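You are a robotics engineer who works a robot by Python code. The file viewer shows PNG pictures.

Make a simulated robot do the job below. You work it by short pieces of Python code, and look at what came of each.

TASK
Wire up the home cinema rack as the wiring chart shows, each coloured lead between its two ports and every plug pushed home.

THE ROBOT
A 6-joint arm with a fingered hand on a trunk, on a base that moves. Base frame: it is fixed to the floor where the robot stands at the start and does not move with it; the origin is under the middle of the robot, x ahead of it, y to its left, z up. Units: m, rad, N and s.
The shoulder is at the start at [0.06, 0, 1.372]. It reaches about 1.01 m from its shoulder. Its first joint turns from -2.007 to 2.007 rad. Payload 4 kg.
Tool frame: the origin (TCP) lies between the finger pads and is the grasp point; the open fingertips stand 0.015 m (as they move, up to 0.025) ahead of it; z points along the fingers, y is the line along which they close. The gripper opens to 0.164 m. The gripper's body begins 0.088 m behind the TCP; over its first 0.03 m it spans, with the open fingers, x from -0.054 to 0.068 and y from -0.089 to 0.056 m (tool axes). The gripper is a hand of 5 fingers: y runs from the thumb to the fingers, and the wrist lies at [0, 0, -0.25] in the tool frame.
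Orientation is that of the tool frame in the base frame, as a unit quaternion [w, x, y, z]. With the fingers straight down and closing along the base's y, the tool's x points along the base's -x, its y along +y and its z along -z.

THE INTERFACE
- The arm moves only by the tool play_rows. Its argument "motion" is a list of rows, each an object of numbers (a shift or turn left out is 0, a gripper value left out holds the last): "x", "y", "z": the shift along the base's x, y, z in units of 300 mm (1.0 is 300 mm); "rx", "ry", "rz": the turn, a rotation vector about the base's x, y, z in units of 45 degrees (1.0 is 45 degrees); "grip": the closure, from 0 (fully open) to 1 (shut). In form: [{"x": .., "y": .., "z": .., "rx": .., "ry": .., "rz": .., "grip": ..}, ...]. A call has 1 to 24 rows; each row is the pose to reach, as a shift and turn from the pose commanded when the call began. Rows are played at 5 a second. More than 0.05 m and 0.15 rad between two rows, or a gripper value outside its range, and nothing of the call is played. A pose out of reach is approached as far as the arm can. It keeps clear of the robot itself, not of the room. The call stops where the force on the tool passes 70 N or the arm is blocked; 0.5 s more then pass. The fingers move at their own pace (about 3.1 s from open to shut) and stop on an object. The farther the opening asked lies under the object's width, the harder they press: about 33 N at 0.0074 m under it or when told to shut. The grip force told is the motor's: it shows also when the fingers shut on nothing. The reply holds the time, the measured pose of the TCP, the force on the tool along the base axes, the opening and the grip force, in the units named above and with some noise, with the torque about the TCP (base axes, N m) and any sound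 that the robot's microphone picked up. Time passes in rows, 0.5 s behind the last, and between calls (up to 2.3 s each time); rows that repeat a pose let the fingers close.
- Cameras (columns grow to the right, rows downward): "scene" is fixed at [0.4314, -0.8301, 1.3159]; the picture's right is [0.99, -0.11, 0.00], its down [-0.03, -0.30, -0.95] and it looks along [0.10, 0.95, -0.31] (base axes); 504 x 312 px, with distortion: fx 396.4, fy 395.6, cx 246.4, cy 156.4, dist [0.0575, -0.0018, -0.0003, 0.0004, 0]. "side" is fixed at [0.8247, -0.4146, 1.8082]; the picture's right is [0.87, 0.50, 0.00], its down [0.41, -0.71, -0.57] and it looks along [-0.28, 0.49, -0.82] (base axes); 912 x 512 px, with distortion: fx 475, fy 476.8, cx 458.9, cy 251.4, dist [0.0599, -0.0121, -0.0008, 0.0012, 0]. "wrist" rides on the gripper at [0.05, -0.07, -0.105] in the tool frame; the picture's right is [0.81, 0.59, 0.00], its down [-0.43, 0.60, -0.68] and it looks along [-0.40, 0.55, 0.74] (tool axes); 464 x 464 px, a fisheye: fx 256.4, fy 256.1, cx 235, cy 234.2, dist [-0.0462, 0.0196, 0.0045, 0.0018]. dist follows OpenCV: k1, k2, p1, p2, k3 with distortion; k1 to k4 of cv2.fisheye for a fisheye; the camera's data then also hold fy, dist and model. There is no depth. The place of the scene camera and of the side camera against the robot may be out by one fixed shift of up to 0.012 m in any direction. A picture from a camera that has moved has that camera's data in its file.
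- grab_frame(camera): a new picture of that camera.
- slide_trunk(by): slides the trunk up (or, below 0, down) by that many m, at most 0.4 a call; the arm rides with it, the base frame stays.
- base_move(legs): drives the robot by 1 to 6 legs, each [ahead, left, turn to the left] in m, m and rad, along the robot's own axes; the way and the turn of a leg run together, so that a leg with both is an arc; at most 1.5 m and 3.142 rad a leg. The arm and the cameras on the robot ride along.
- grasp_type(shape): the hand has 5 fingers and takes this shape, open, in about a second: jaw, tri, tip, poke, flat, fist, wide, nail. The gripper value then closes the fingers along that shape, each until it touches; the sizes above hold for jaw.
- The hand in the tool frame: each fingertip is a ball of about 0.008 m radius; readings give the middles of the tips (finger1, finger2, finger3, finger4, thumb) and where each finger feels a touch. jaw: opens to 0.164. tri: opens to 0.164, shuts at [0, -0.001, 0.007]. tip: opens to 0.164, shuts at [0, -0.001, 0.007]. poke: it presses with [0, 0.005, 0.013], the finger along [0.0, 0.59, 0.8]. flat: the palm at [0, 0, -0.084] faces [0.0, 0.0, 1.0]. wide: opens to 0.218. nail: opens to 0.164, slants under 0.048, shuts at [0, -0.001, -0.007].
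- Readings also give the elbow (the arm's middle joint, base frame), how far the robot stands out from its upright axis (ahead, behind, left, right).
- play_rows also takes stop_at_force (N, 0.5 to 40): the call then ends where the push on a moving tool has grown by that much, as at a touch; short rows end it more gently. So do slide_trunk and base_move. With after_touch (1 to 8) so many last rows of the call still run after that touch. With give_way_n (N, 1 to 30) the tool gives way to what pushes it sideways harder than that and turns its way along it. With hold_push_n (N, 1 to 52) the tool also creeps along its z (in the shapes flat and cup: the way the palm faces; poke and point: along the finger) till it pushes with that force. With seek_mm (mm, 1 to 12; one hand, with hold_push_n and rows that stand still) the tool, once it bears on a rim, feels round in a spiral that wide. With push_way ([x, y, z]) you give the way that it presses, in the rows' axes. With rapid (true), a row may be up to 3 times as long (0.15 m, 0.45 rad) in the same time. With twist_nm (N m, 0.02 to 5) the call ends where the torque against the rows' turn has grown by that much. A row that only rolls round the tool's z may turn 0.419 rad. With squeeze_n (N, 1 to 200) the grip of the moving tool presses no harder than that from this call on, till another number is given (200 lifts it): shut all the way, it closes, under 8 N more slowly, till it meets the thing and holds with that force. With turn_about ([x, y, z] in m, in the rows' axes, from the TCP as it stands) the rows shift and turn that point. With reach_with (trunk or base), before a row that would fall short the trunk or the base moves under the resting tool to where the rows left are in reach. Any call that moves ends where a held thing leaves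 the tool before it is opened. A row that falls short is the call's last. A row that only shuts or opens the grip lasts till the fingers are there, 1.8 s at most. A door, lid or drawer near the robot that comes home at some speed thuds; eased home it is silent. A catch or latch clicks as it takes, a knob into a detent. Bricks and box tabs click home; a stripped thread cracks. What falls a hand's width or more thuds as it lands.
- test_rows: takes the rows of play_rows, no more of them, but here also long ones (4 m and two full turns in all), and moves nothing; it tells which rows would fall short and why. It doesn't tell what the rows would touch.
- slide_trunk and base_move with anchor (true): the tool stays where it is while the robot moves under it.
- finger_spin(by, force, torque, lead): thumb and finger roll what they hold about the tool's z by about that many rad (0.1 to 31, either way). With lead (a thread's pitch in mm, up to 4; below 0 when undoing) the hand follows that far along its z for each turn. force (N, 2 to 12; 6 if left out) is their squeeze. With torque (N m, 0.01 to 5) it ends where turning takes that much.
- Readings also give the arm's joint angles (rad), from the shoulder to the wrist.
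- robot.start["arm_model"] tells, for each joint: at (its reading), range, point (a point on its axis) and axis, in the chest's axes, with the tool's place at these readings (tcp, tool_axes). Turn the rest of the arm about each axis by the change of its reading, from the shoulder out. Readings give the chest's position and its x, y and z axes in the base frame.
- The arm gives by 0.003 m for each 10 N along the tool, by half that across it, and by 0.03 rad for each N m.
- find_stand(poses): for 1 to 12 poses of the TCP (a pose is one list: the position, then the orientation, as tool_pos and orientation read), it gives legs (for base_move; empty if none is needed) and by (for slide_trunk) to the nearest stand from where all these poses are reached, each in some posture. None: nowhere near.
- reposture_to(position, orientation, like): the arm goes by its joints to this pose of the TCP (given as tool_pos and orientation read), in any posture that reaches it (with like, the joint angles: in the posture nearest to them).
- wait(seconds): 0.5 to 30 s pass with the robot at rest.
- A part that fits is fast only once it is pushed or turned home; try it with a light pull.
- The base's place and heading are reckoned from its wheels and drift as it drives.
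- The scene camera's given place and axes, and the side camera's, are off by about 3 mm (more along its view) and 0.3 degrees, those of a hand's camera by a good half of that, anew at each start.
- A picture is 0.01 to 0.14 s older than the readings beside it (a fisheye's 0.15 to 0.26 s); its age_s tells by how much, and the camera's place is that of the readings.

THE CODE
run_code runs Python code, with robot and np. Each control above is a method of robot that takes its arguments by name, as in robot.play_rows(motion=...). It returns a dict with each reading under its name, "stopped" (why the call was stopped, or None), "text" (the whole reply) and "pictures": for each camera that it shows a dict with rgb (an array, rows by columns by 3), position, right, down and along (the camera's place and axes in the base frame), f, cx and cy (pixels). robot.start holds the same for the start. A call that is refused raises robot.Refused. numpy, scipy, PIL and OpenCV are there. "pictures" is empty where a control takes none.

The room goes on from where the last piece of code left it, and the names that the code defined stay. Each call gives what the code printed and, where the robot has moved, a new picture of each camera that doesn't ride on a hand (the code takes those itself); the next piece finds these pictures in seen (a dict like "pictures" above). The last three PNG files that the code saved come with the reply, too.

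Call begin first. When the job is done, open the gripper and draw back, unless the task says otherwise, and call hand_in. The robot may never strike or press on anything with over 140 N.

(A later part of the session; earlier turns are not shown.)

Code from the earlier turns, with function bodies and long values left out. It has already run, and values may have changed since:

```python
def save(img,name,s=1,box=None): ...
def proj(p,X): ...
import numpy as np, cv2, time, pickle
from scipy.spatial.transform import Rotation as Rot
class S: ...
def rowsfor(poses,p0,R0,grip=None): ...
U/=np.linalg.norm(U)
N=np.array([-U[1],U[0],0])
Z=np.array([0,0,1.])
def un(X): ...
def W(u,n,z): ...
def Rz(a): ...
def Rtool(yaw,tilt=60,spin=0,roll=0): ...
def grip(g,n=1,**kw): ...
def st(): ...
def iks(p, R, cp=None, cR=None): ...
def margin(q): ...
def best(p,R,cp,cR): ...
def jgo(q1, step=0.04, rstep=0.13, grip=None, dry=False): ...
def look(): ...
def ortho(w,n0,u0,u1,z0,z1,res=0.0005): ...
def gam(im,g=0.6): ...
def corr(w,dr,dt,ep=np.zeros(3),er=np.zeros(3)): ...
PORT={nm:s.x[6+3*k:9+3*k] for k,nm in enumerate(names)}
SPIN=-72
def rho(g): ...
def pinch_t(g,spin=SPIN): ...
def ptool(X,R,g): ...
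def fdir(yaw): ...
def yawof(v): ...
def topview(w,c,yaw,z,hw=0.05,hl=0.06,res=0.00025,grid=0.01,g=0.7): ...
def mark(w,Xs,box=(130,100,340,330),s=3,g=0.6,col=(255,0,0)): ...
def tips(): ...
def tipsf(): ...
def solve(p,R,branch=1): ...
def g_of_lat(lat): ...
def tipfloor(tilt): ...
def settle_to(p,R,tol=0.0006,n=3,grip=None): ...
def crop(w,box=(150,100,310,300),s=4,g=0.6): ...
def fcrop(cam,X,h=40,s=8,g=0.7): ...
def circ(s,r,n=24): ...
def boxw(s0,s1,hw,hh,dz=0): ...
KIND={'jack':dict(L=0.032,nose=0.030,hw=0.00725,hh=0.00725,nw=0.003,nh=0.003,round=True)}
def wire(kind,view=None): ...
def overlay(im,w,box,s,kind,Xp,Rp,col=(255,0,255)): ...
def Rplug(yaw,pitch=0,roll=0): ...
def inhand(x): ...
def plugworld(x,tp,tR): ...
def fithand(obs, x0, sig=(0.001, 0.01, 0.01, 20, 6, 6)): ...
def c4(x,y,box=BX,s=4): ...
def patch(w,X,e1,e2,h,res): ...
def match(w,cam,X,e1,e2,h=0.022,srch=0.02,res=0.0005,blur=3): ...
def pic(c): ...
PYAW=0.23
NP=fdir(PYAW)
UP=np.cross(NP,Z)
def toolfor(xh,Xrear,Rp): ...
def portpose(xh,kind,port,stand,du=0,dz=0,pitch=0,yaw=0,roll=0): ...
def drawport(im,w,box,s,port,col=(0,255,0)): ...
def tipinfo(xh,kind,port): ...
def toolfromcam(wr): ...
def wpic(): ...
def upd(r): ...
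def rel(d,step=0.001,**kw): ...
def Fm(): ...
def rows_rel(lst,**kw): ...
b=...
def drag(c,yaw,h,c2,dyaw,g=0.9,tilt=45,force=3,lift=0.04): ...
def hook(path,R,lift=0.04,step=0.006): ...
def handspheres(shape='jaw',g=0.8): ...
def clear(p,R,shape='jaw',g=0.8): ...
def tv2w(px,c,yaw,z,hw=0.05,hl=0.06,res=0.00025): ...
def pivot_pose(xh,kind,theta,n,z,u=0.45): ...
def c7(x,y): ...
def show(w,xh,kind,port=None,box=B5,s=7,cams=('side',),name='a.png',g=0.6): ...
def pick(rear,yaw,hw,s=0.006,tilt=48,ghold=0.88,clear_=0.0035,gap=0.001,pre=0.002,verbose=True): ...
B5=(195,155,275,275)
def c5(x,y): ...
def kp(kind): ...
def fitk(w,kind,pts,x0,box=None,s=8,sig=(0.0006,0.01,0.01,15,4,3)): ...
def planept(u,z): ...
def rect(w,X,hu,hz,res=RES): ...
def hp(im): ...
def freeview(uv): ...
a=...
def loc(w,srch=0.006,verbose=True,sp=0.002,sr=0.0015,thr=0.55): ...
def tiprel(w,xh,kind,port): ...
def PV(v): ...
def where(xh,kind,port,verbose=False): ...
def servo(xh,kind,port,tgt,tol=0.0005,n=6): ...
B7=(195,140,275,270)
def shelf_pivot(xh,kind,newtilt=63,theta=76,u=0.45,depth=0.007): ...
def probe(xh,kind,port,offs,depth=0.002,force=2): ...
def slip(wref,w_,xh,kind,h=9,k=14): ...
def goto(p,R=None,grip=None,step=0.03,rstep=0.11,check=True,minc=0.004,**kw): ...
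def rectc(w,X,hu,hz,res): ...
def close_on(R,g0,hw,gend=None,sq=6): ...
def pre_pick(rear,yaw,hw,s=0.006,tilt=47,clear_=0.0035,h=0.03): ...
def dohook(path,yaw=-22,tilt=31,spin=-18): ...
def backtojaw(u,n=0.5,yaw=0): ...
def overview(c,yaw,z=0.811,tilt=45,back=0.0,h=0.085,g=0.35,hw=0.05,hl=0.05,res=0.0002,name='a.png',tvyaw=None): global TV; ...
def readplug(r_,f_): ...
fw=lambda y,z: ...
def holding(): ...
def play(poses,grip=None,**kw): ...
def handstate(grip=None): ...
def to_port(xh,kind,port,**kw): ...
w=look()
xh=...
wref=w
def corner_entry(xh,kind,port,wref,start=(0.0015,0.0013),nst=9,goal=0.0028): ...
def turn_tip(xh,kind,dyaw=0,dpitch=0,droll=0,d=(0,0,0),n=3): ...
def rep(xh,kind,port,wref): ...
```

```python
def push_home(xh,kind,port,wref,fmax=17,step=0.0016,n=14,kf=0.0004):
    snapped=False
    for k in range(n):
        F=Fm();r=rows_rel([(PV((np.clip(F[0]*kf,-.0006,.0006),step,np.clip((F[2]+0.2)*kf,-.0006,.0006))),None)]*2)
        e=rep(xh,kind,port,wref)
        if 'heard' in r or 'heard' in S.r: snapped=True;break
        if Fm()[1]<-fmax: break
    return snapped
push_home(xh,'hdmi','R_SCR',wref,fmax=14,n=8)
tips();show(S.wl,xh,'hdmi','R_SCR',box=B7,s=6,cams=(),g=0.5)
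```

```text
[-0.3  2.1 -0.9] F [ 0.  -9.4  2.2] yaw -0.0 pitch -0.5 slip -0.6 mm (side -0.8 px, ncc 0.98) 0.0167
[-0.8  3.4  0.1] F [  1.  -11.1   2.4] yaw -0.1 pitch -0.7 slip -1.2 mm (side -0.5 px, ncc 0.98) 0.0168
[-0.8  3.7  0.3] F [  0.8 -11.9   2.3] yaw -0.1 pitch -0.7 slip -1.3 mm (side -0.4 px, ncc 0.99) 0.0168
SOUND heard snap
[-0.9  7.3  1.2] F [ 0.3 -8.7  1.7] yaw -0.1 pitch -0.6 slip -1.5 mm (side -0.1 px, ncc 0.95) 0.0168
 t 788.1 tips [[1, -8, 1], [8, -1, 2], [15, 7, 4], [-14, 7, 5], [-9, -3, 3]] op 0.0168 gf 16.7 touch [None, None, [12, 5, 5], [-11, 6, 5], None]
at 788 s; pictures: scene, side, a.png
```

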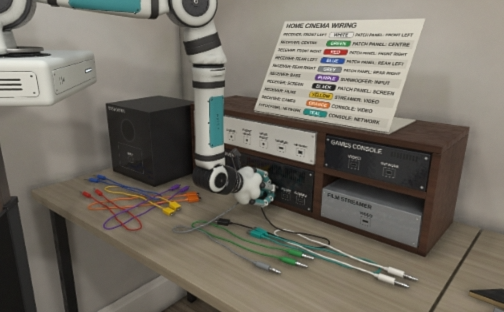

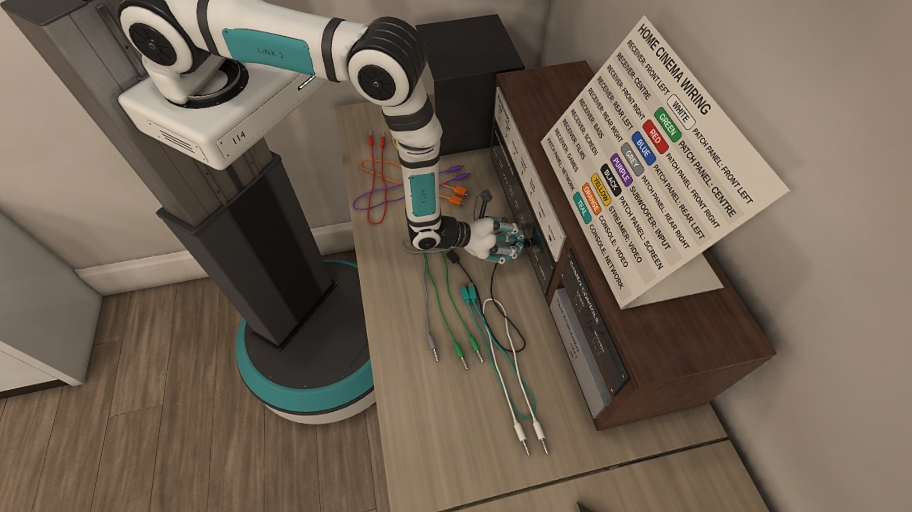

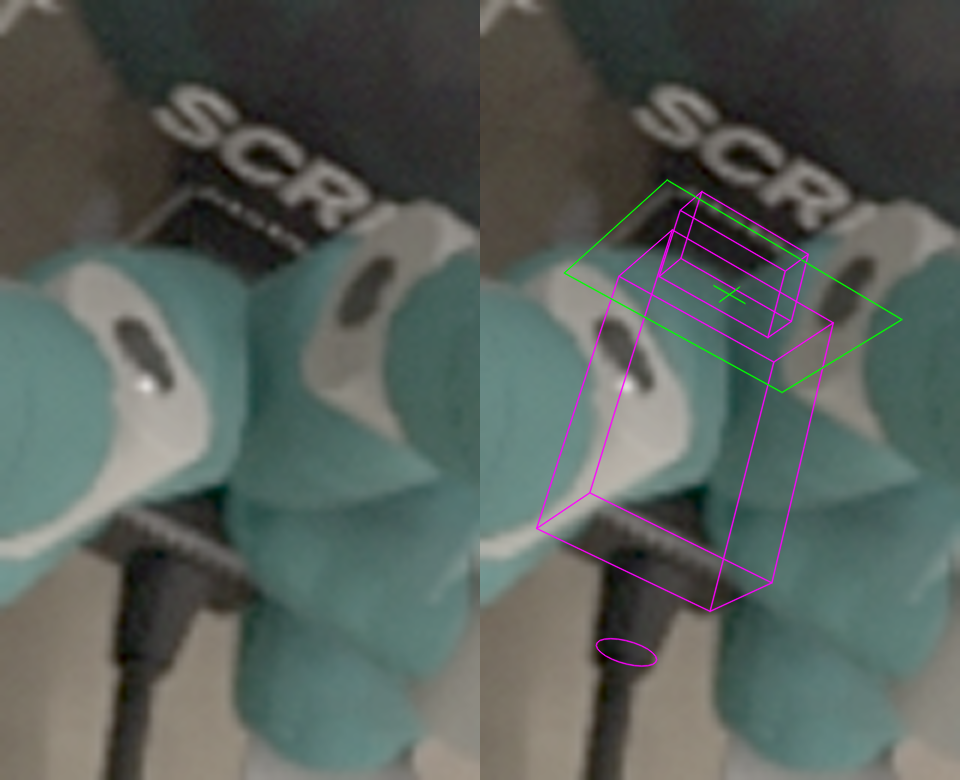

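```python
def seat(xh,kind,port,wref,f=12.5):
    for k in range(4):
        if Fm()[1]<-f: break
        rows_rel([(NP*0.0018,None)]*2);rep(xh,kind,port,wref)
def release(kind,tilt,verbose=True):
    t=np.radians(tilt);hw=KIND[kind]['hw'];log=[]
    F=Fm();rows_rel([(PV((0,min(0,(F[1]+1.5)*0.00075),0)),None)]*3);log.append(np.round(Fm(),1))
    Q=Rz(np.radians(SPIN));ft=np.array(S.r['fingertips'])@Q.T;y0,z0=ft[2:4,1].mean(),ft[2:4,2].mean()
    g=1-S.r['opening']/0.164;gopen=g_of_lat(hw+0.011);spare=max(0,-0.0+0)
    topf=lambda g:(rho(g)+np.interp(g,[0.5,.8,1],[.014,.0164,.0104]))*np.cos(t)-0.008*np.sin(t)+0.008
    for g_ in np.linspace(g-0.005,gopen,4):
        y1,z1=0.809*rho(g_),0.0065
        up=(y1-y0)*np.sin(t)+(z1-z0)*np.cos(t);y0,z0=y1,z1
        room=(PORT[S.port]-S.p)@NP-0.002;back=max(0.0,max(topf(g_),rho(g_)*np.cos(t)+0.0065*np.sin(t)+0.008)-room)
        F=Fm();d=PV((0,-back,up+np.clip(F[2],-4,4)*0.0004))
        rows_rel([(d*0.5,g_),(d,g_),(d,g_),(d,g_)],squeeze_n=3);log.append(np.round(Fm(),1))
    rows_rel([(PV((0,-0.004,0.006)),None),(PV((0,-0.012,0.016)),None),(PV((0,-0.022,0.028)),None),(PV((0,-0.03,0.035)),0.5)]+[(PV((0,-0.03,0.035)),0.45)]*3,squeeze_n=6)
    if verbose: print('release F',[x.tolist() for x in log],np.round(Fm(),1))
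def checkseat(port,kind,name='a.png',s=5):
    wl=loc(look(),verbose=False) or S.w
    Xp=PORT[port]-NP*KIND[kind]['L'];c=np.round(proj(wl,Xp+NP*0.012)).astype(int);box=(c[0]-40,c[1]-45,c[0]+40,c[1]+45)
    a=crop(wl,box,s,0.5);save(np.hstack([a,overlay(a,wl,box,s,kind,Xp,Rplug(PYAW))]),name)
S.port='R_SCR'
seat(xh,'hdmi','R_SCR',wref)
release('hdmi',64);checkseat('R_SCR','hdmi')
```

```text
[-0.5  8.1  1.3] F [  0.8 -10.8   1.2] yaw -0.0 pitch -0.7 slip -1.6 mm (side 0.2 px, ncc 0.98) 0.0168
[-0.4  8.3  1. ] F [  1.3 -14.5   3.6] yaw -0.1 pitch -0.7 slip -1.8 mm (side 0.0 px, ncc 0.98) 0.0168
release F [[-1.3, -0.6, 0.8], [0.1, 1.1, 0.2], [-0.1, 6.7, -0.2], [0.0, 0.8, 0.2], [-0.3, 0.0, -0.1]] [-0.4 -0.  -0. ]
at 799 s; pictures: scene, side, a.png
```

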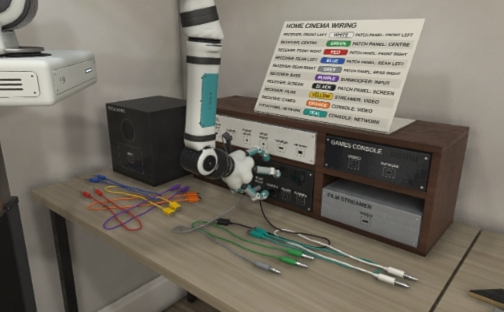

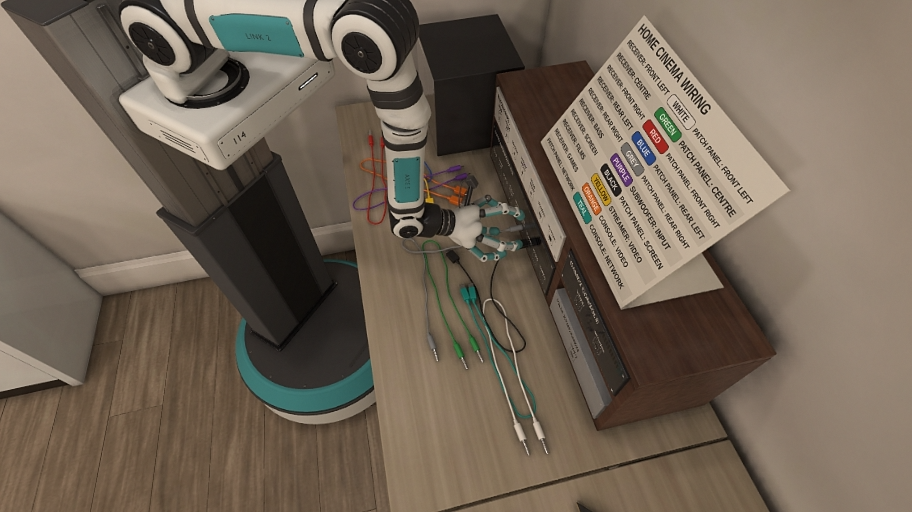

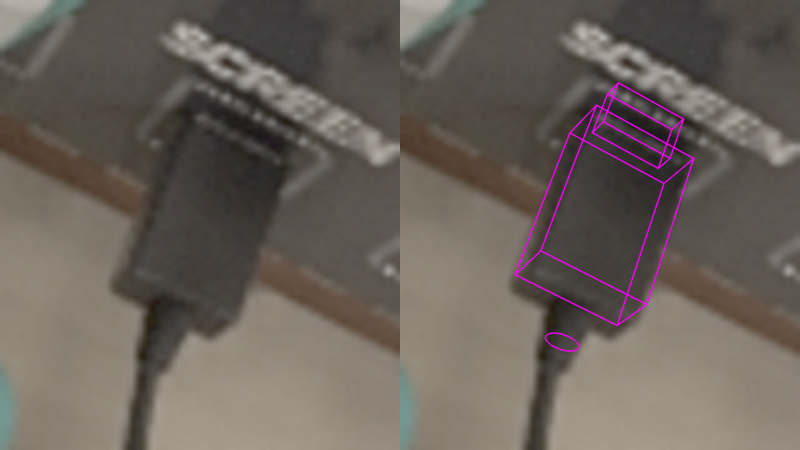

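```python
def rear_push(port,kind,fmax=16,tilt=60):
    k=KIND[kind];lat=max(k['hw']+0.0022,0.0112);g=g_of_lat(lat);R=Rtool(PYAW,tilt,SPIN)
    off=np.sqrt(max(0.008**2-(lat-k['hw'])**2,0));G=PORT[port]-NP*(k['L']+off)
    goto(ptool(G-NP*0.014+Z*0.025,R,g),R,step=0.015);grip(g,2,squeeze_n=6);grip(g,2)
    wl=loc(look(),verbose=False);d=np.zeros(3) if wl is None else wl['tp']-S.p
    goto(ptool(G-NP*0.012,R,g)-d,R,step=0.005)
    for i in range(2):
        wl=loc(look(),verbose=False) or S.w;e=wl['tp']+wl['tR']@pinch_t(g)-(G-NP*0.008);rows_rel([(-e,None)]*2)
    rel(NP*0.012,step=0.001,stop_at_force=2);heard=[]
    for i in range(12):
        r=rows_rel([(NP*0.002,None)]*2);wl=loc(look(),verbose=False) or S.w;e=wl['tp']+wl['tR']@pinch_t(g)-G
        print(np.round(np.array([e@UP,e@NP,e[2]])*1000,1),np.round(Fm(),1))
        if Fm()[1]<-fmax: break
    tips()
    rows_rel([(PV((0,-0.008,0)),None),(PV((0,-0.016,0)),None),(PV((0,-0.022,0.004)),None),(PV((0,-0.026,0.016)),None),(PV((0,-0.032,0.03)),0.6)]+[(PV((0,-0.032,0.04)),0.45)]*3)
rear_push('R_SCR','hdmi');checkseat('R_SCR','hdmi')
```

```text
[-0.1 -2.4 -0.6] [ 0.9 -3.1  0.5]
[-0.6 -2.2 -0.1] [ 2.2 -5.8 -0.2]
[-0.3 -1.9 -0.7] [ 2.7 -9.3 -0.6]
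[-0.7 -1.9 -0.6] [  2.2 -12.1  -0.9]
[-0.2 -1.3 -1.6] [  3.  -17.    0.2]
 t 815.3 tips [[-1, -20, 6], [20, -6, 7], [12, 17, 6], [-13, 17, 5], [-19, -6, 6]] op 0.0252 gf 0.1 touch [None, None, [11, 16, 14], [-10, 16, 15], None]
at 818 s; pictures: scene, side, a.png
```

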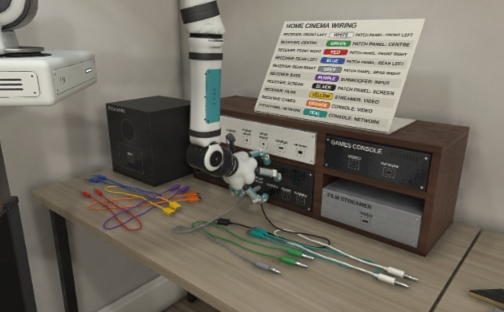

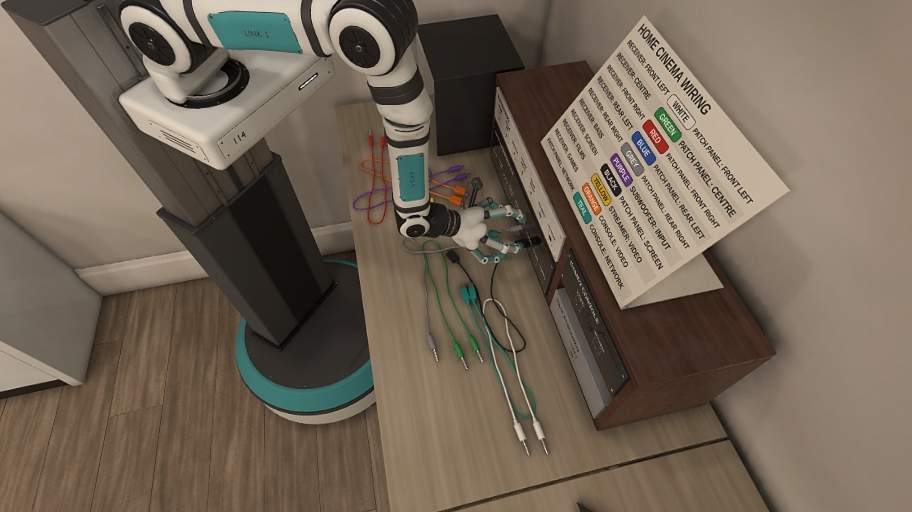

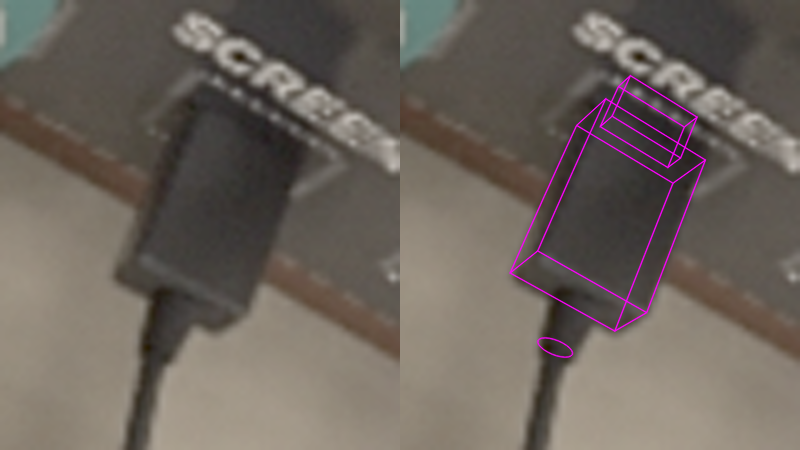

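```python
def release(kind,tilt,verbose=True):
    t=np.radians(tilt);hw=KIND[kind]['hw'];log=[]
    F=Fm();rows_rel([(PV((0,min(0,(F[1]+6)*0.0007),0)),None)]*3);log.append(np.round(Fm(),1))
    Q=Rz(np.radians(SPIN));ft=np.array(S.r['fingertips'])@Q.T;y0,z0=ft[2:4,1].mean(),ft[2:4,2].mean()
    g=1-S.r['opening']/0.164;gopen=g_of_lat(hw+0.0105)
    topf=lambda g:max((rho(g)+np.interp(g,[0.5,.8,1],[.014,.0164,.0104]))*np.cos(t)-0.008*np.sin(t),rho(g)*np.cos(t)+0.0065*np.sin(t))+0.008
    for i,g_ in enumerate(np.linspace(g-0.005,gopen,4)):
        y1,z1=0.809*rho(g_),0.0065
        up=(y1-y0)*np.sin(t)+(z1-z0)*np.cos(t);y0,z0=y1,z1
        room=(PORT[S.port]-S.p)@NP;F=Fm();back=max(0.0,topf(g_)-room-(0.003 if i<3 else 0))+max(0,-F[1]-7)*0.0007
        d=PV((0,-back,up+np.clip(F[2],-4,4)*0.0004))
        rows_rel([(d*0.5,g_),(d,g_),(d,g_),(d,g_)],squeeze_n=3);log.append(np.round(Fm(),1))
    rows_rel([(PV((0,-0.006,0.004)),None),(PV((0,-0.014,0.016)),None),(PV((0,-0.024,0.028)),None),(PV((0,-0.034,0.035)),0.55)]+[(PV((0,-0.036,0.035)),0.5)]*3,squeeze_n=6)
    if verbose: print('release F',[x.tolist() for x in log],np.round(Fm(),1))
def mosaic(wsx,u0,u1,n0,n1,res=0.0005,z=0.804):
    us=np.arange(u0,u1,res);ns=np.arange(n1,n0,-res);uu,nn=np.meshgrid(us,ns);X=uu[...,None]*U+nn[...,None]*N+z*Z
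    out=np.zeros(uu.shape+(3,),np.uint8);bestd=np.full(uu.shape,1e9)
    for w_ in wsx:
        uv=proj(w_,X.reshape(-1,3)).reshape(uu.shape+(2,)).astype(np.float32)
        im=cv2.remap(w_['rgb'],uv[...,0],uv[...,1],cv2.INTER_CUBIC);x,y=uv[...,0],uv[...,1]
        ok=((x>138)&(x<335)&(y>4)&(y<290))|((y>4)&(y<60)&(np.hypot(x-235,y-234)<262))
        d=np.linalg.norm(X-w_['position'],axis=2)+np.where(ok,0,10);m=d<bestd;out[m]=im[m];bestd[m]=d[m]
    out=gam(out,0.7)
    for u in np.arange(np.ceil(u0*10)/10,u1,0.1): cv2.putText(out,'%.1f'%u,(int((u-u0)/res)-12,out.shape[0]-12),0,0.5,(0,255,255),1);cv2.line(out,(int((u-u0)/res),out.shape[0]-8),(int((u-u0)/res),out.shape[0]),(0,255,255),1)
    for n in np.arange(np.ceil(n0*10)/10,n1,0.1): cv2.putText(out,'%.1f'%n,(10,int((n1-n)/res)+5),0,0.5,(0,255,255),1);cv2.line(out,(0,int((n1-n)/res)),(8,int((n1-n)/res)),(0,255,255),1)
    return out
def survey(us,n=0.47,z=0.96,tilt=42,yaw=0):
    out=[]
    R=Rtool(yaw,tilt,-50);goto(W(S.p@U,min(S.p@N,n),max(S.p[2],z)),S.R if S.p@N>n else None)
    for u in us:
        goto(W(u,n,z),R,grip=0)
        if S.r['opening']<0.16: grip(0,1)
        out.append(look())
    return out
wsx=survey([0.2,0.33,0.46,0.58],n=0.44,tilt=40)
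save(mosaic(wsx,0.05,0.73,0.28,0.65,res=0.00045),'a.png')
```

```text
Traceback (most recent call last):
  File "code82", line 36, in <module>
    wsx=survey([0.2,0.33,0.46,0.58],n=0.44,tilt=40)
  File "code82", line 32, in survey
    goto(W(u,n,z),R,grip=0)
    ~~~~^^^^^^^^^^^^^^^^^^^
  File "code65", line 21, in goto
    if e>0.004: raise RuntimeError('path not reachable %.3f %s'%(e,qs[-1]))
                ^^^^^^^^^^^^^^^^^^^^^^^^^^^^^^^^^^^^^^^^^^^^^^^^^^^^^^^^^^^
RuntimeError: path not reachable 0.018 [ 0.4084  1.1549  0.      1.4809 -1.7336 -0.647   3.002 ]
at 826 s; pictures: scene, side
```

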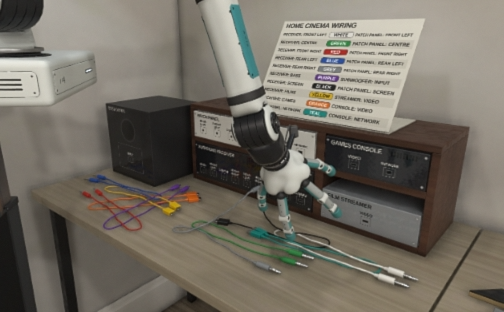

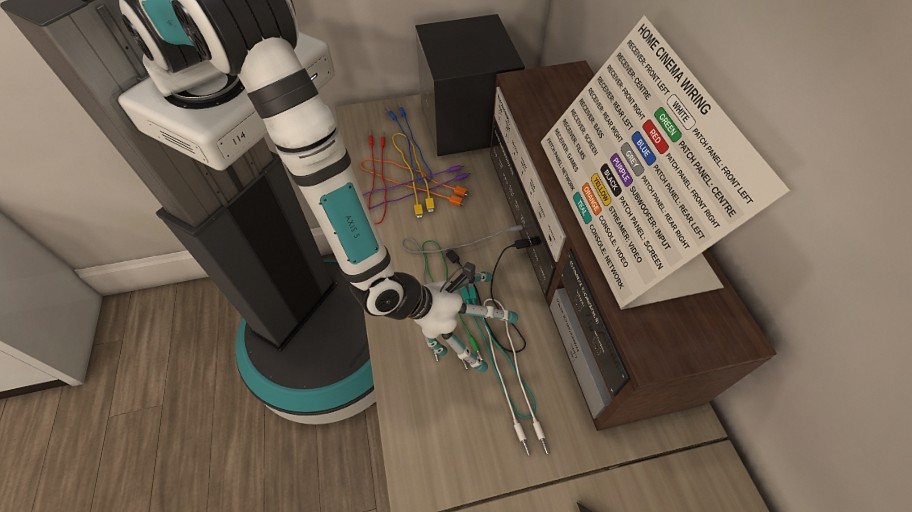

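```python
def survey(lst,z=0.93,tilt=40):
    out=[]
    for u,n,yaw in lst:
        goto(W(u,n,z),Rtool(yaw,tilt,-60),grip=0)
        if S.r['opening']<0.16: grip(0,1)
        out.append(look())
    return out
wsx=survey([(0.58,0.47,-25),(0.47,0.48,-15),(0.36,0.48,-5),(0.25,0.46,0),(0.16,0.42,0)])
save(mosaic(wsx,0.05,0.73,0.3,0.65,res=0.00042),'a.png')
```

```text
at 836 s; pictures: scene, side, a.png
```

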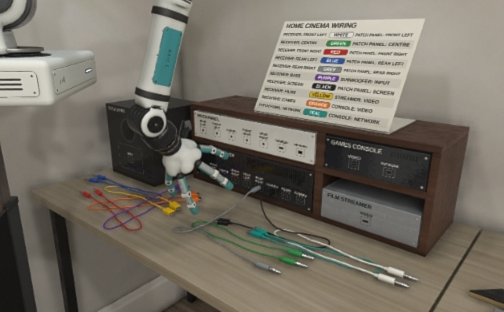

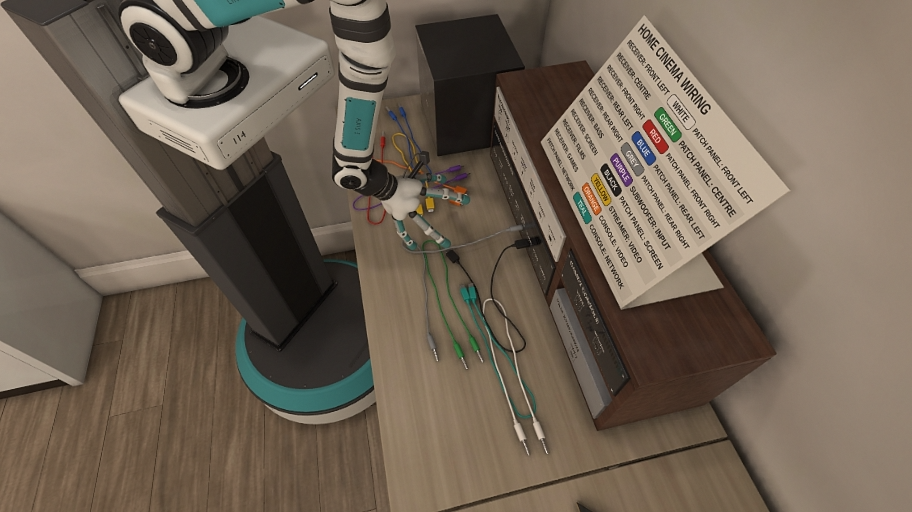

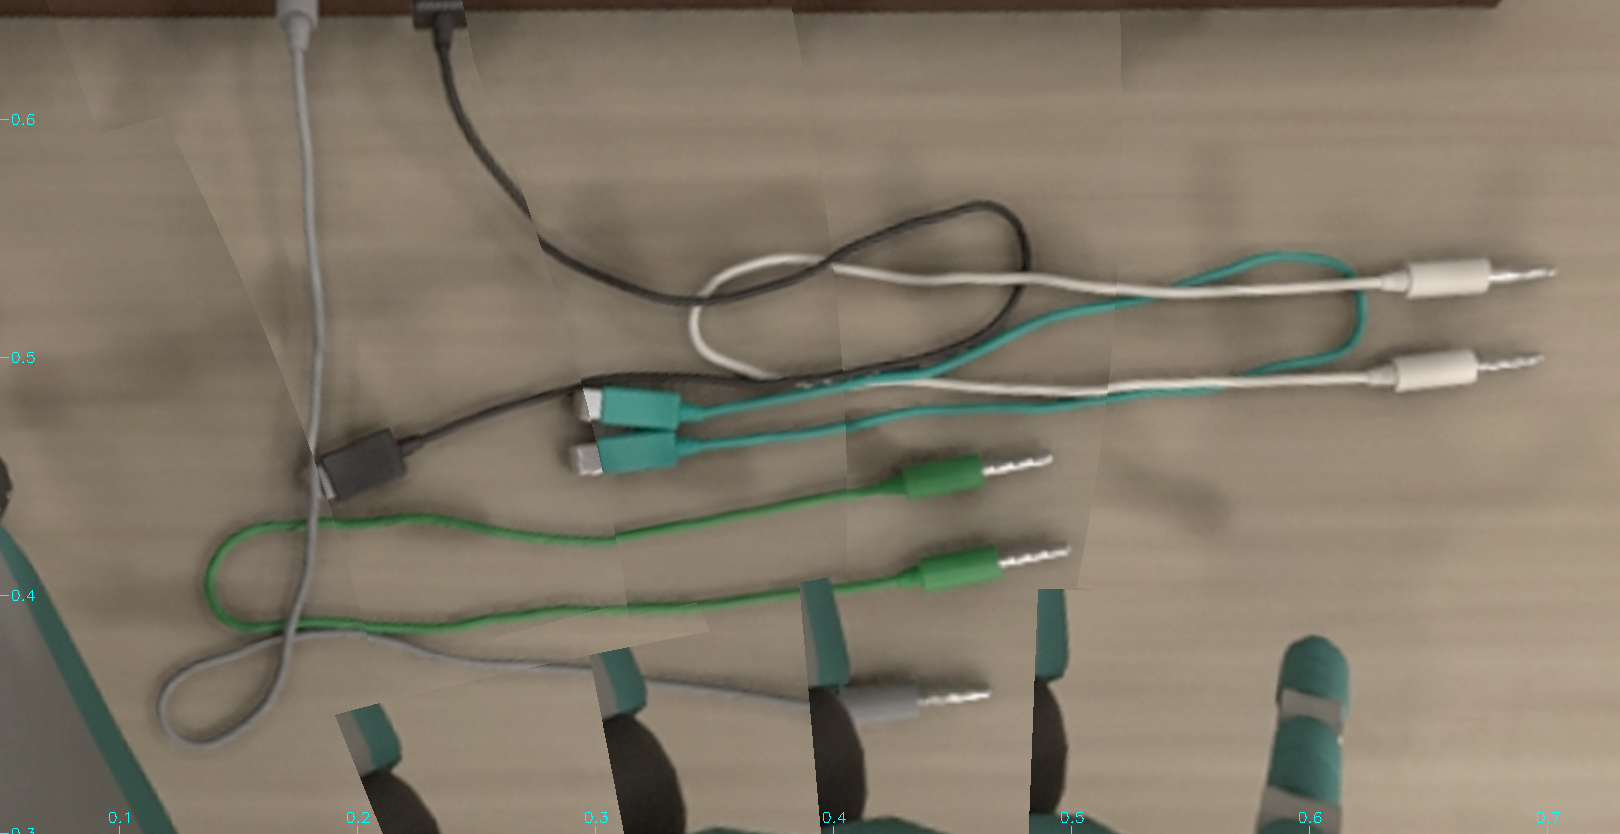

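```python
goto(W(0.35,0.45,0.95),Rtool(-30,45,SPIN),grip=0.35)
w=overview(W(0.655,0.533,0),-87,z=0.808,hw=0.06,hl=0.06)
```

```text
at 841 s; pictures: scene, side, a.png
```

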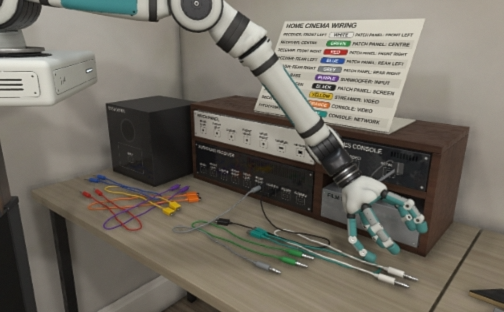

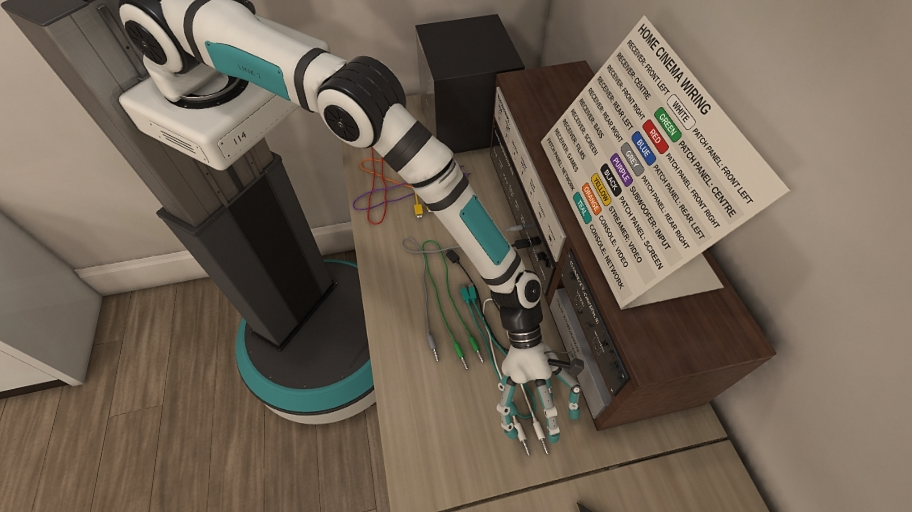

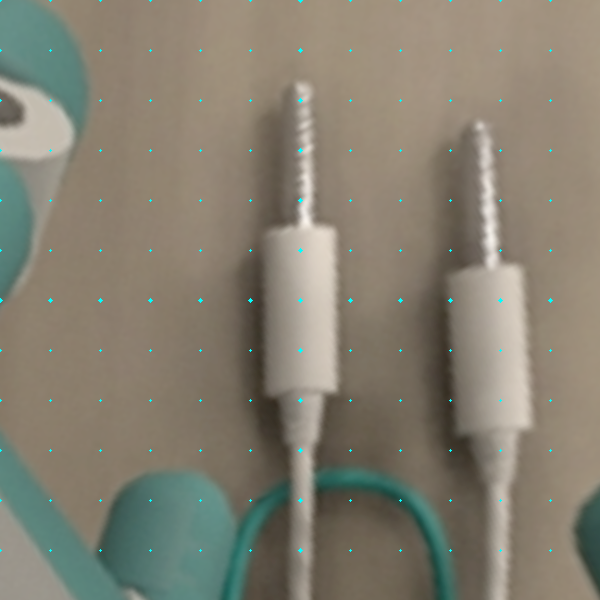

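```python
rear,yaw=readplug((301,394),(301,82))
R,g0,e=pre_pick(rear,yaw,0.00725,s=0.008,tilt=46,clear_=0.0028)
close_on(R,g0,0.00725,gend=0.92)
rel(Z*0.006,step=0.003);ws=[look()];tips()
for sq in [10,14]:
    grip(0.92,3,squeeze_n=sq);upd(robot.wait(seconds=2));ws.append(S.w);tips()
    if not holding(): break
save(np.hstack([crop(x,(195,125,275,275),5,0.7) for x in ws]),'a.png')
```

```text
rear [0.6362 0.5318 0.808 ] yaw -87.0 len 62.4
clr 0.0343 margin 0.61
touch err [-2.5 -0.8  0. ] True
 t 859.4 tips [[0, -10, 3], [11, -3, 3], [12, 10, 4], [-12, 10, 5], [-12, -5, 5]] op 0.0213 gf 5.7 touch [None, None, [7, 10, 6], [-7, 10, 7], None]
 t 861.2 tips [[0, -10, 3], [11, -3, 3], [12, 10, 4], [-12, 10, 5], [-12, -5, 5]] op 0.0213 gf 5.6 touch [None, None, [7, 10, 7], [-7, 10, 6], None]
 t 864.5 tips [[-1, -9, 3], [8, -2, 3], [13, 8, 5], [-11, 8, 6], [-11, -3, 4]] op 0.0156 gf 10.0 touch [None, None, [9, 9, 6], [-7, 7, 6], None]
 t 867.6 tips [[0, -14, 7], [13, -4, 7], [10, 12, 7], [-11, 12, 8], [-14, -5, 6]] op 0.0127 gf 0.1 touch [None, None, [7, 14, 8], [-6, 13, 9], None]
at 868 s; pictures: scene, side, a.png
```

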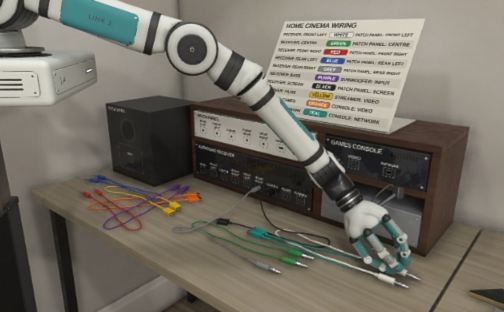

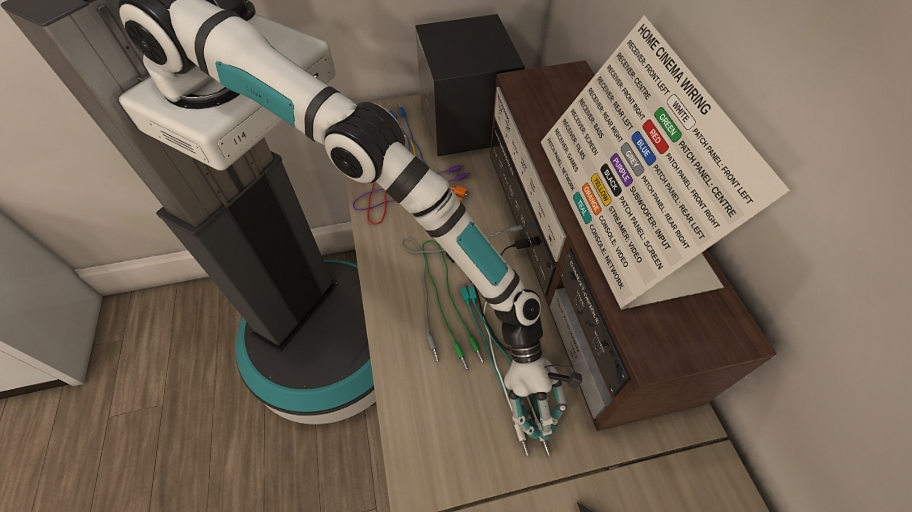

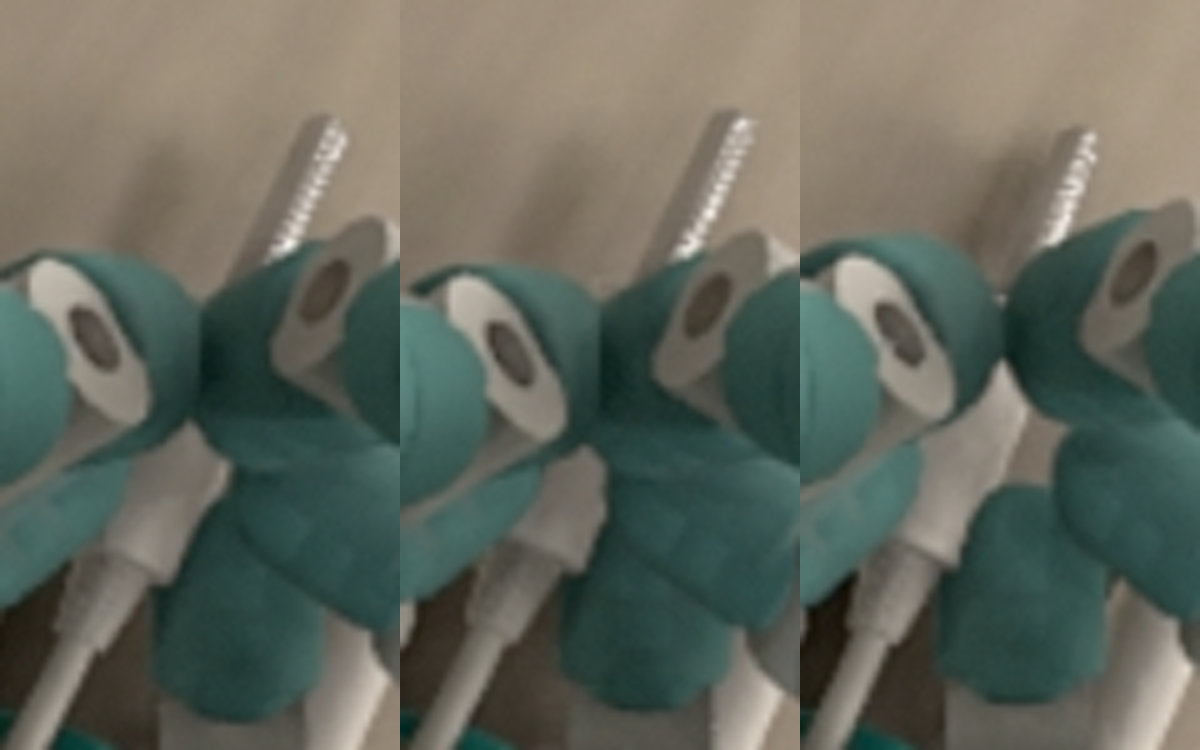

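```python
grip(0.98,3,squeeze_n=7);upd(robot.wait(seconds=2));tips();upd(robot.wait(seconds=2));tips()
assert holding()
goto(W(0.62,0.52,0.9),step=0.012);tips()
for u,z in [(0.56,1.0),(0.5,1.08),(0.45,1.15)]:
    goto(W(u,0.49,z),step=0.015);look();print(np.round(Fm(),1),end='');tips()
```

```text
t 875.4 tips [[-1, -11, 5], [8, -3, 5], [11, 9, 7], [-11, 9, 7], [-10, -3, 5]] op 0.01 gf 7.2 touch [None, None, [8, 8, 7], [-8, 8, 7], None]
 t 877.6 tips [[-1, -11, 5], [8, -3, 5], [11, 9, 7], [-11, 9, 7], [-10, -3, 5]] op 0.01 gf 7.1 touch [None, None, [8, 8, 6], [-8, 9, 6], None]
 t 879.7 tips [[-1, -11, 5], [8, -3, 5], [11, 9, 7], [-11, 9, 7], [-10, -3, 5]] op 0.01 gf 7.3 touch [None, None, [9, 8, 7], [-8, 8, 7], None]
[-0.   0.1  0.3] t 882.9 tips [[-1, -11, 5], [8, -3, 5], [11, 9, 7], [-11, 9, 7], [-10, -3, 5]] op 0.01 gf 7.4 touch [None, None, [8, 8, 7], [-8, 8, 7], None]
[-0.1 -0.1 -0.5] t 885.9 tips [[-1, -11, 5], [8, -3, 5], [11, 9, 7], [-11, 9, 7], [-10, -3, 5]] op 0.01 gf 7.0 touch [None, None, [8, 8, 8], [-8, 7, 7], None]
[ 0.1  0.  -0.7] t 888.5 tips [[-1, -11, 5], [8, -3, 5], [11, 9, 7], [-11, 9, 7], [-10, -3, 5]] op 0.01 gf 6.8 touch [None, None, [7, 8, 7], [-7, 7, 6], None]
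at 889 s; pictures: scene, side
```

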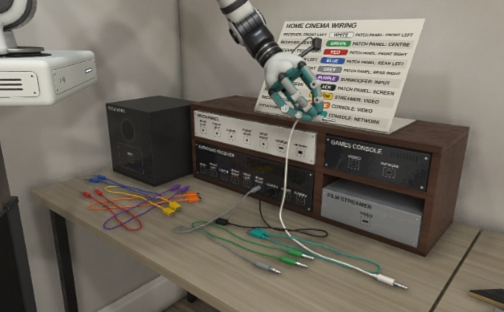

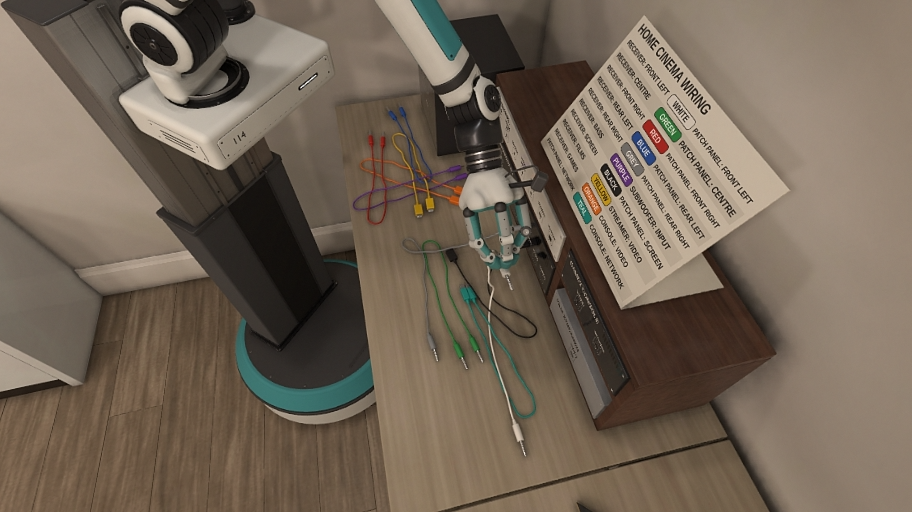

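```python
def zoomfix(X,hs=(60,75),ss=(5,4),name='a.png'):
    save(np.hstack([fcrop('scene',X,hs[0],ss[0]),fcrop('side',X,hs[1],ss[1])]),name)
zoomfix(W(0.44,0.49,0.83),name='a.png')
goto(W(0.46,0.47,1.24),step=0.012);look();print(np.round(Fm(),1),end='');tips()
zoomfix(W(0.44,0.49,0.85),name='b.png')
```

```text
[-0.2 -0.1 -0.2] t 894.4 tips [[-1, -11, 5], [8, -3, 5], [11, 9, 7], [-11, 9, 7], [-10, -3, 5]] op 0.01 gf 6.4 touch [None, None, [8, 8, 7], [-7, 8, 6], None]
at 895 s; pictures: scene, side, a.png, b.png
```

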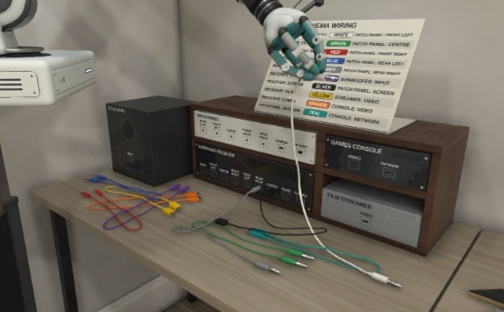

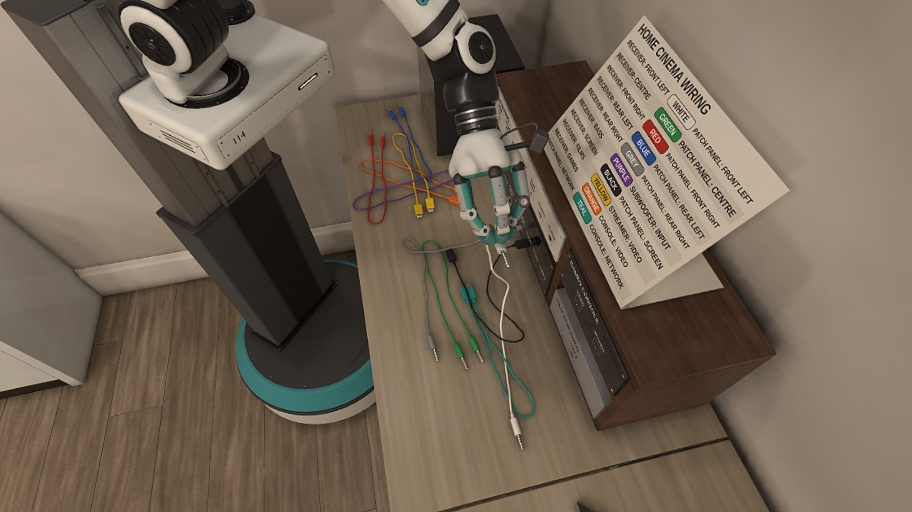

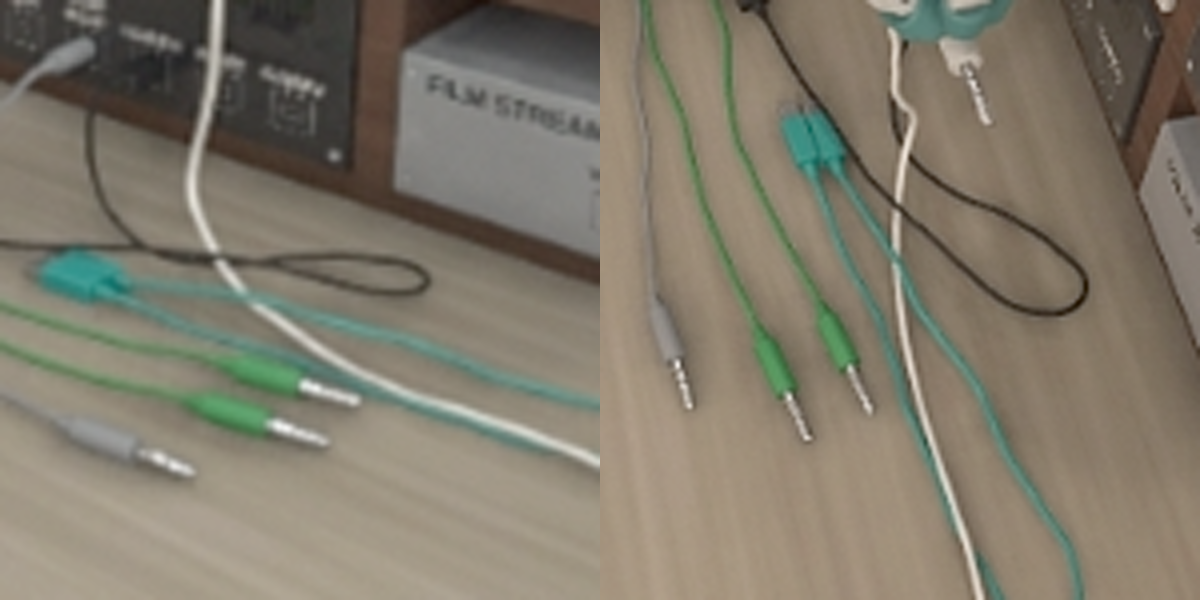

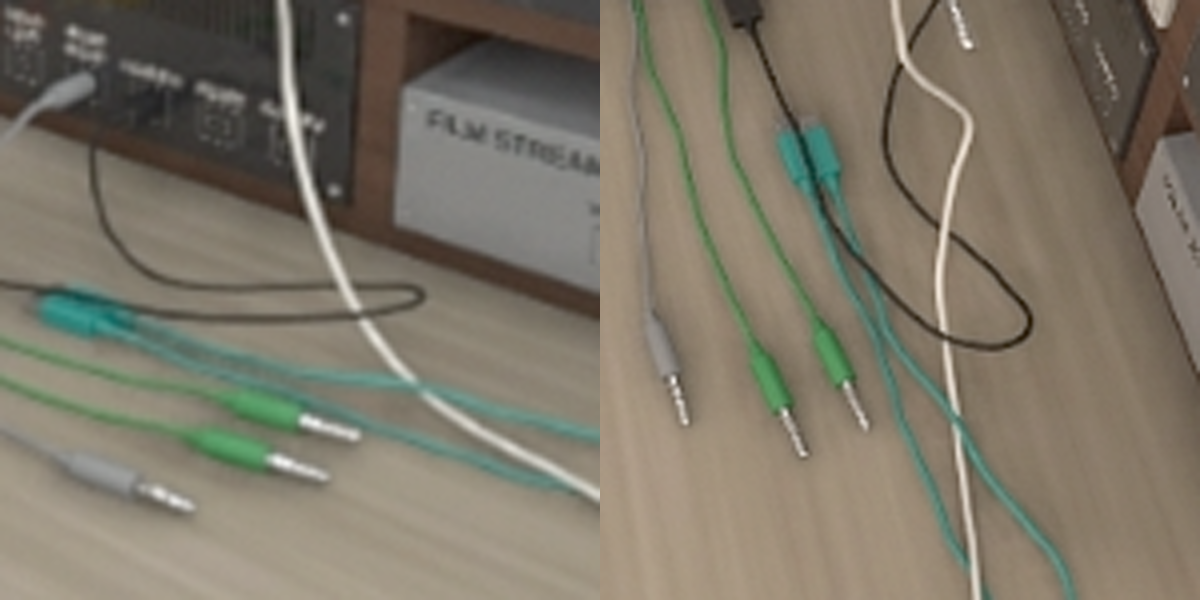

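```python
ims=[]
for u,n,z in [(0.45,0.48,1.32),(0.44,0.49,1.39),(0.44,0.5,1.45)]:
    goto(W(u,n,z),step=0.008);look();print(np.round(Fm(),1),end='');tips();ims.append(fcrop('scene',W(0.47,0.49,0.88),65,4))
    if np.linalg.norm(Fm())>2: break
save(np.hstack(ims),'a.png')
```

```text
[ 0.5  0.1 -0.3] t 900.2 tips [[-1, -11, 5], [8, -3, 5], [11, 9, 7], [-11, 9, 7], [-10, -3, 5]] op 0.01 gf 6.5 touch [None, None, [8, 8, 7], [-8, 7, 7], None]
[-0.1 -0.3 -0.6] t 903.9 tips [[-1, -11, 5], [8, -3, 5], [11, 9, 7], [-11, 9, 7], [-10, -3, 5]] op 0.01 gf 6.8 touch [None, None, [9, 7, 8], [-8, 7, 7], None]
[-0.2 -0.2 -0.2] t 907.2 tips [[-1, -11, 5], [8, -3, 5], [11, 9, 7], [-10, 9, 7], [-10, -3, 5]] op 0.01 gf 6.7 touch [None, None, [8, 7, 11], [-8, 7, 12], None]
at 908 s; pictures: scene, side, a.png
```

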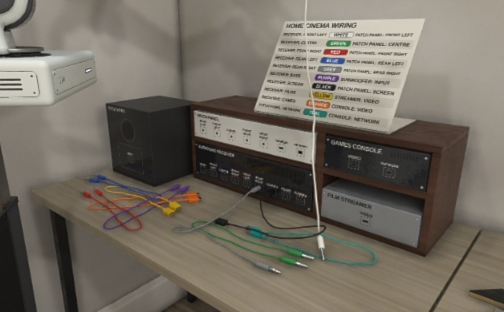

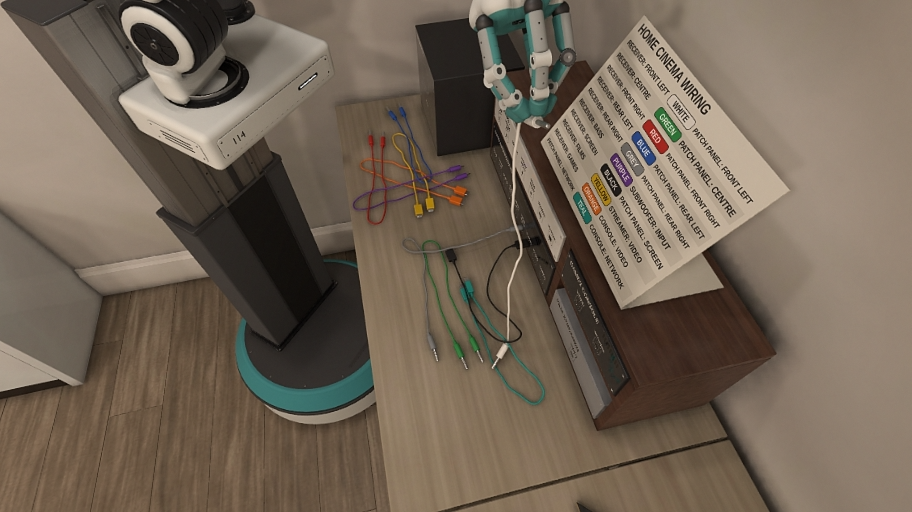

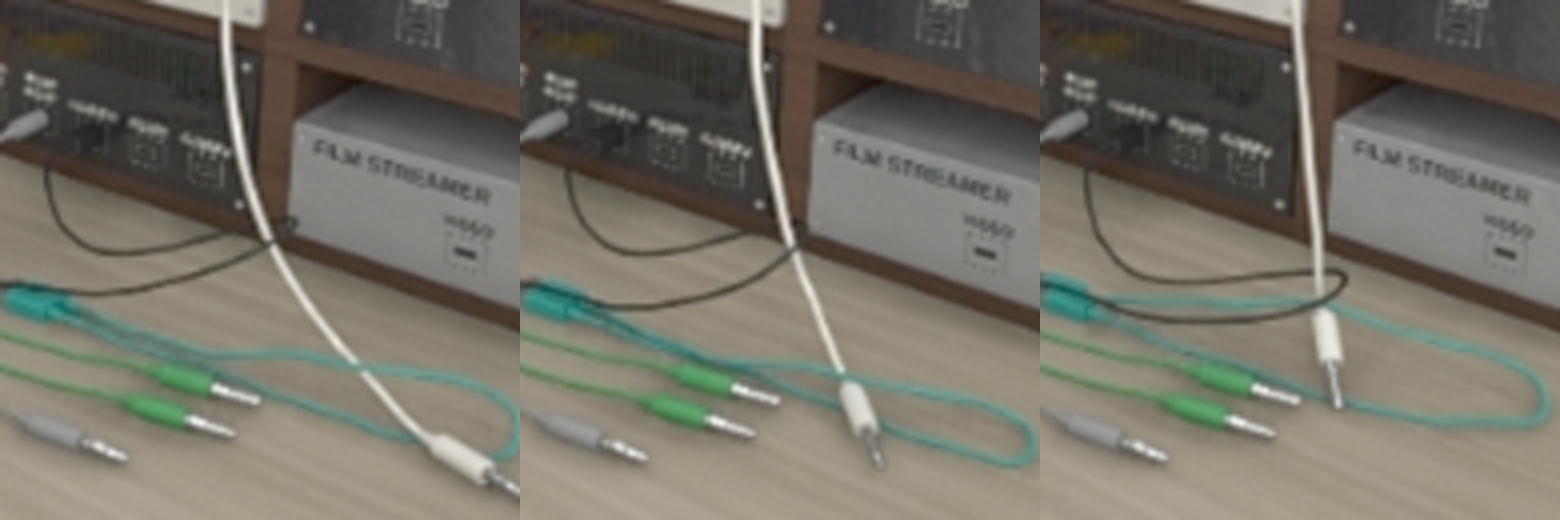

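```python
import inspect
st()
```

```text
t 907.2 unz [0.4393 0.502  1.4503] F [-0.2139 -0.1695 -0.23  ] open 0.01 gf 6.7 q [-0.297  0.171  0.     1.714  2.292 -0.983  0.194]
at 908 s; pictures: none, as the robot has not moved
```

```python
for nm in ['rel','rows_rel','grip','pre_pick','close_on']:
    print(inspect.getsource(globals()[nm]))
w=look();tips()
a=pic('side');b=pic('scene')
save(a['rgb'],'a.png',2,(350,60,912,512));save(b['rgb'],'b.png',3);save(gam(w['rgb'],0.7),'c.png',2)
```

```text
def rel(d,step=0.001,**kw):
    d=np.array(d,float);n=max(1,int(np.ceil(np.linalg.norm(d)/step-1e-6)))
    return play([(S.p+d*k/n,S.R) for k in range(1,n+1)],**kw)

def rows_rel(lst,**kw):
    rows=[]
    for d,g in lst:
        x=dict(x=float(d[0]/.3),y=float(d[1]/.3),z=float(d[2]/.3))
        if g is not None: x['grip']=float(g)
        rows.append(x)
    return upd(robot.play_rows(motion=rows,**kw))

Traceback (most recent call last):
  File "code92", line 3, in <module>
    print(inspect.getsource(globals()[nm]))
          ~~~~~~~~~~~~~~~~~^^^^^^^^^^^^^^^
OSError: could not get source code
at 908 s; pictures: none, as the robot has not moved
```

```python
w=look();tips()
a=pic('side');b=pic('scene')
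save(a['rgb'],'a.png',2,(350,60,912,512));save(b['rgb'],'b.png',3);save(gam(w['rgb'],0.7),'c.png',2)
```

```text
 t 910.1 tips [[-1, -11, 5], [8, -3, 5], [11, 9, 7], [-10, 9, 7], [-10, -3, 5]] op 0.01 gf 6.9 touch [None, None, [8, 7, 11], [-8, 7, 12], None]
at 911 s; pictures: scene, side, a.png, b.png, c.png
```

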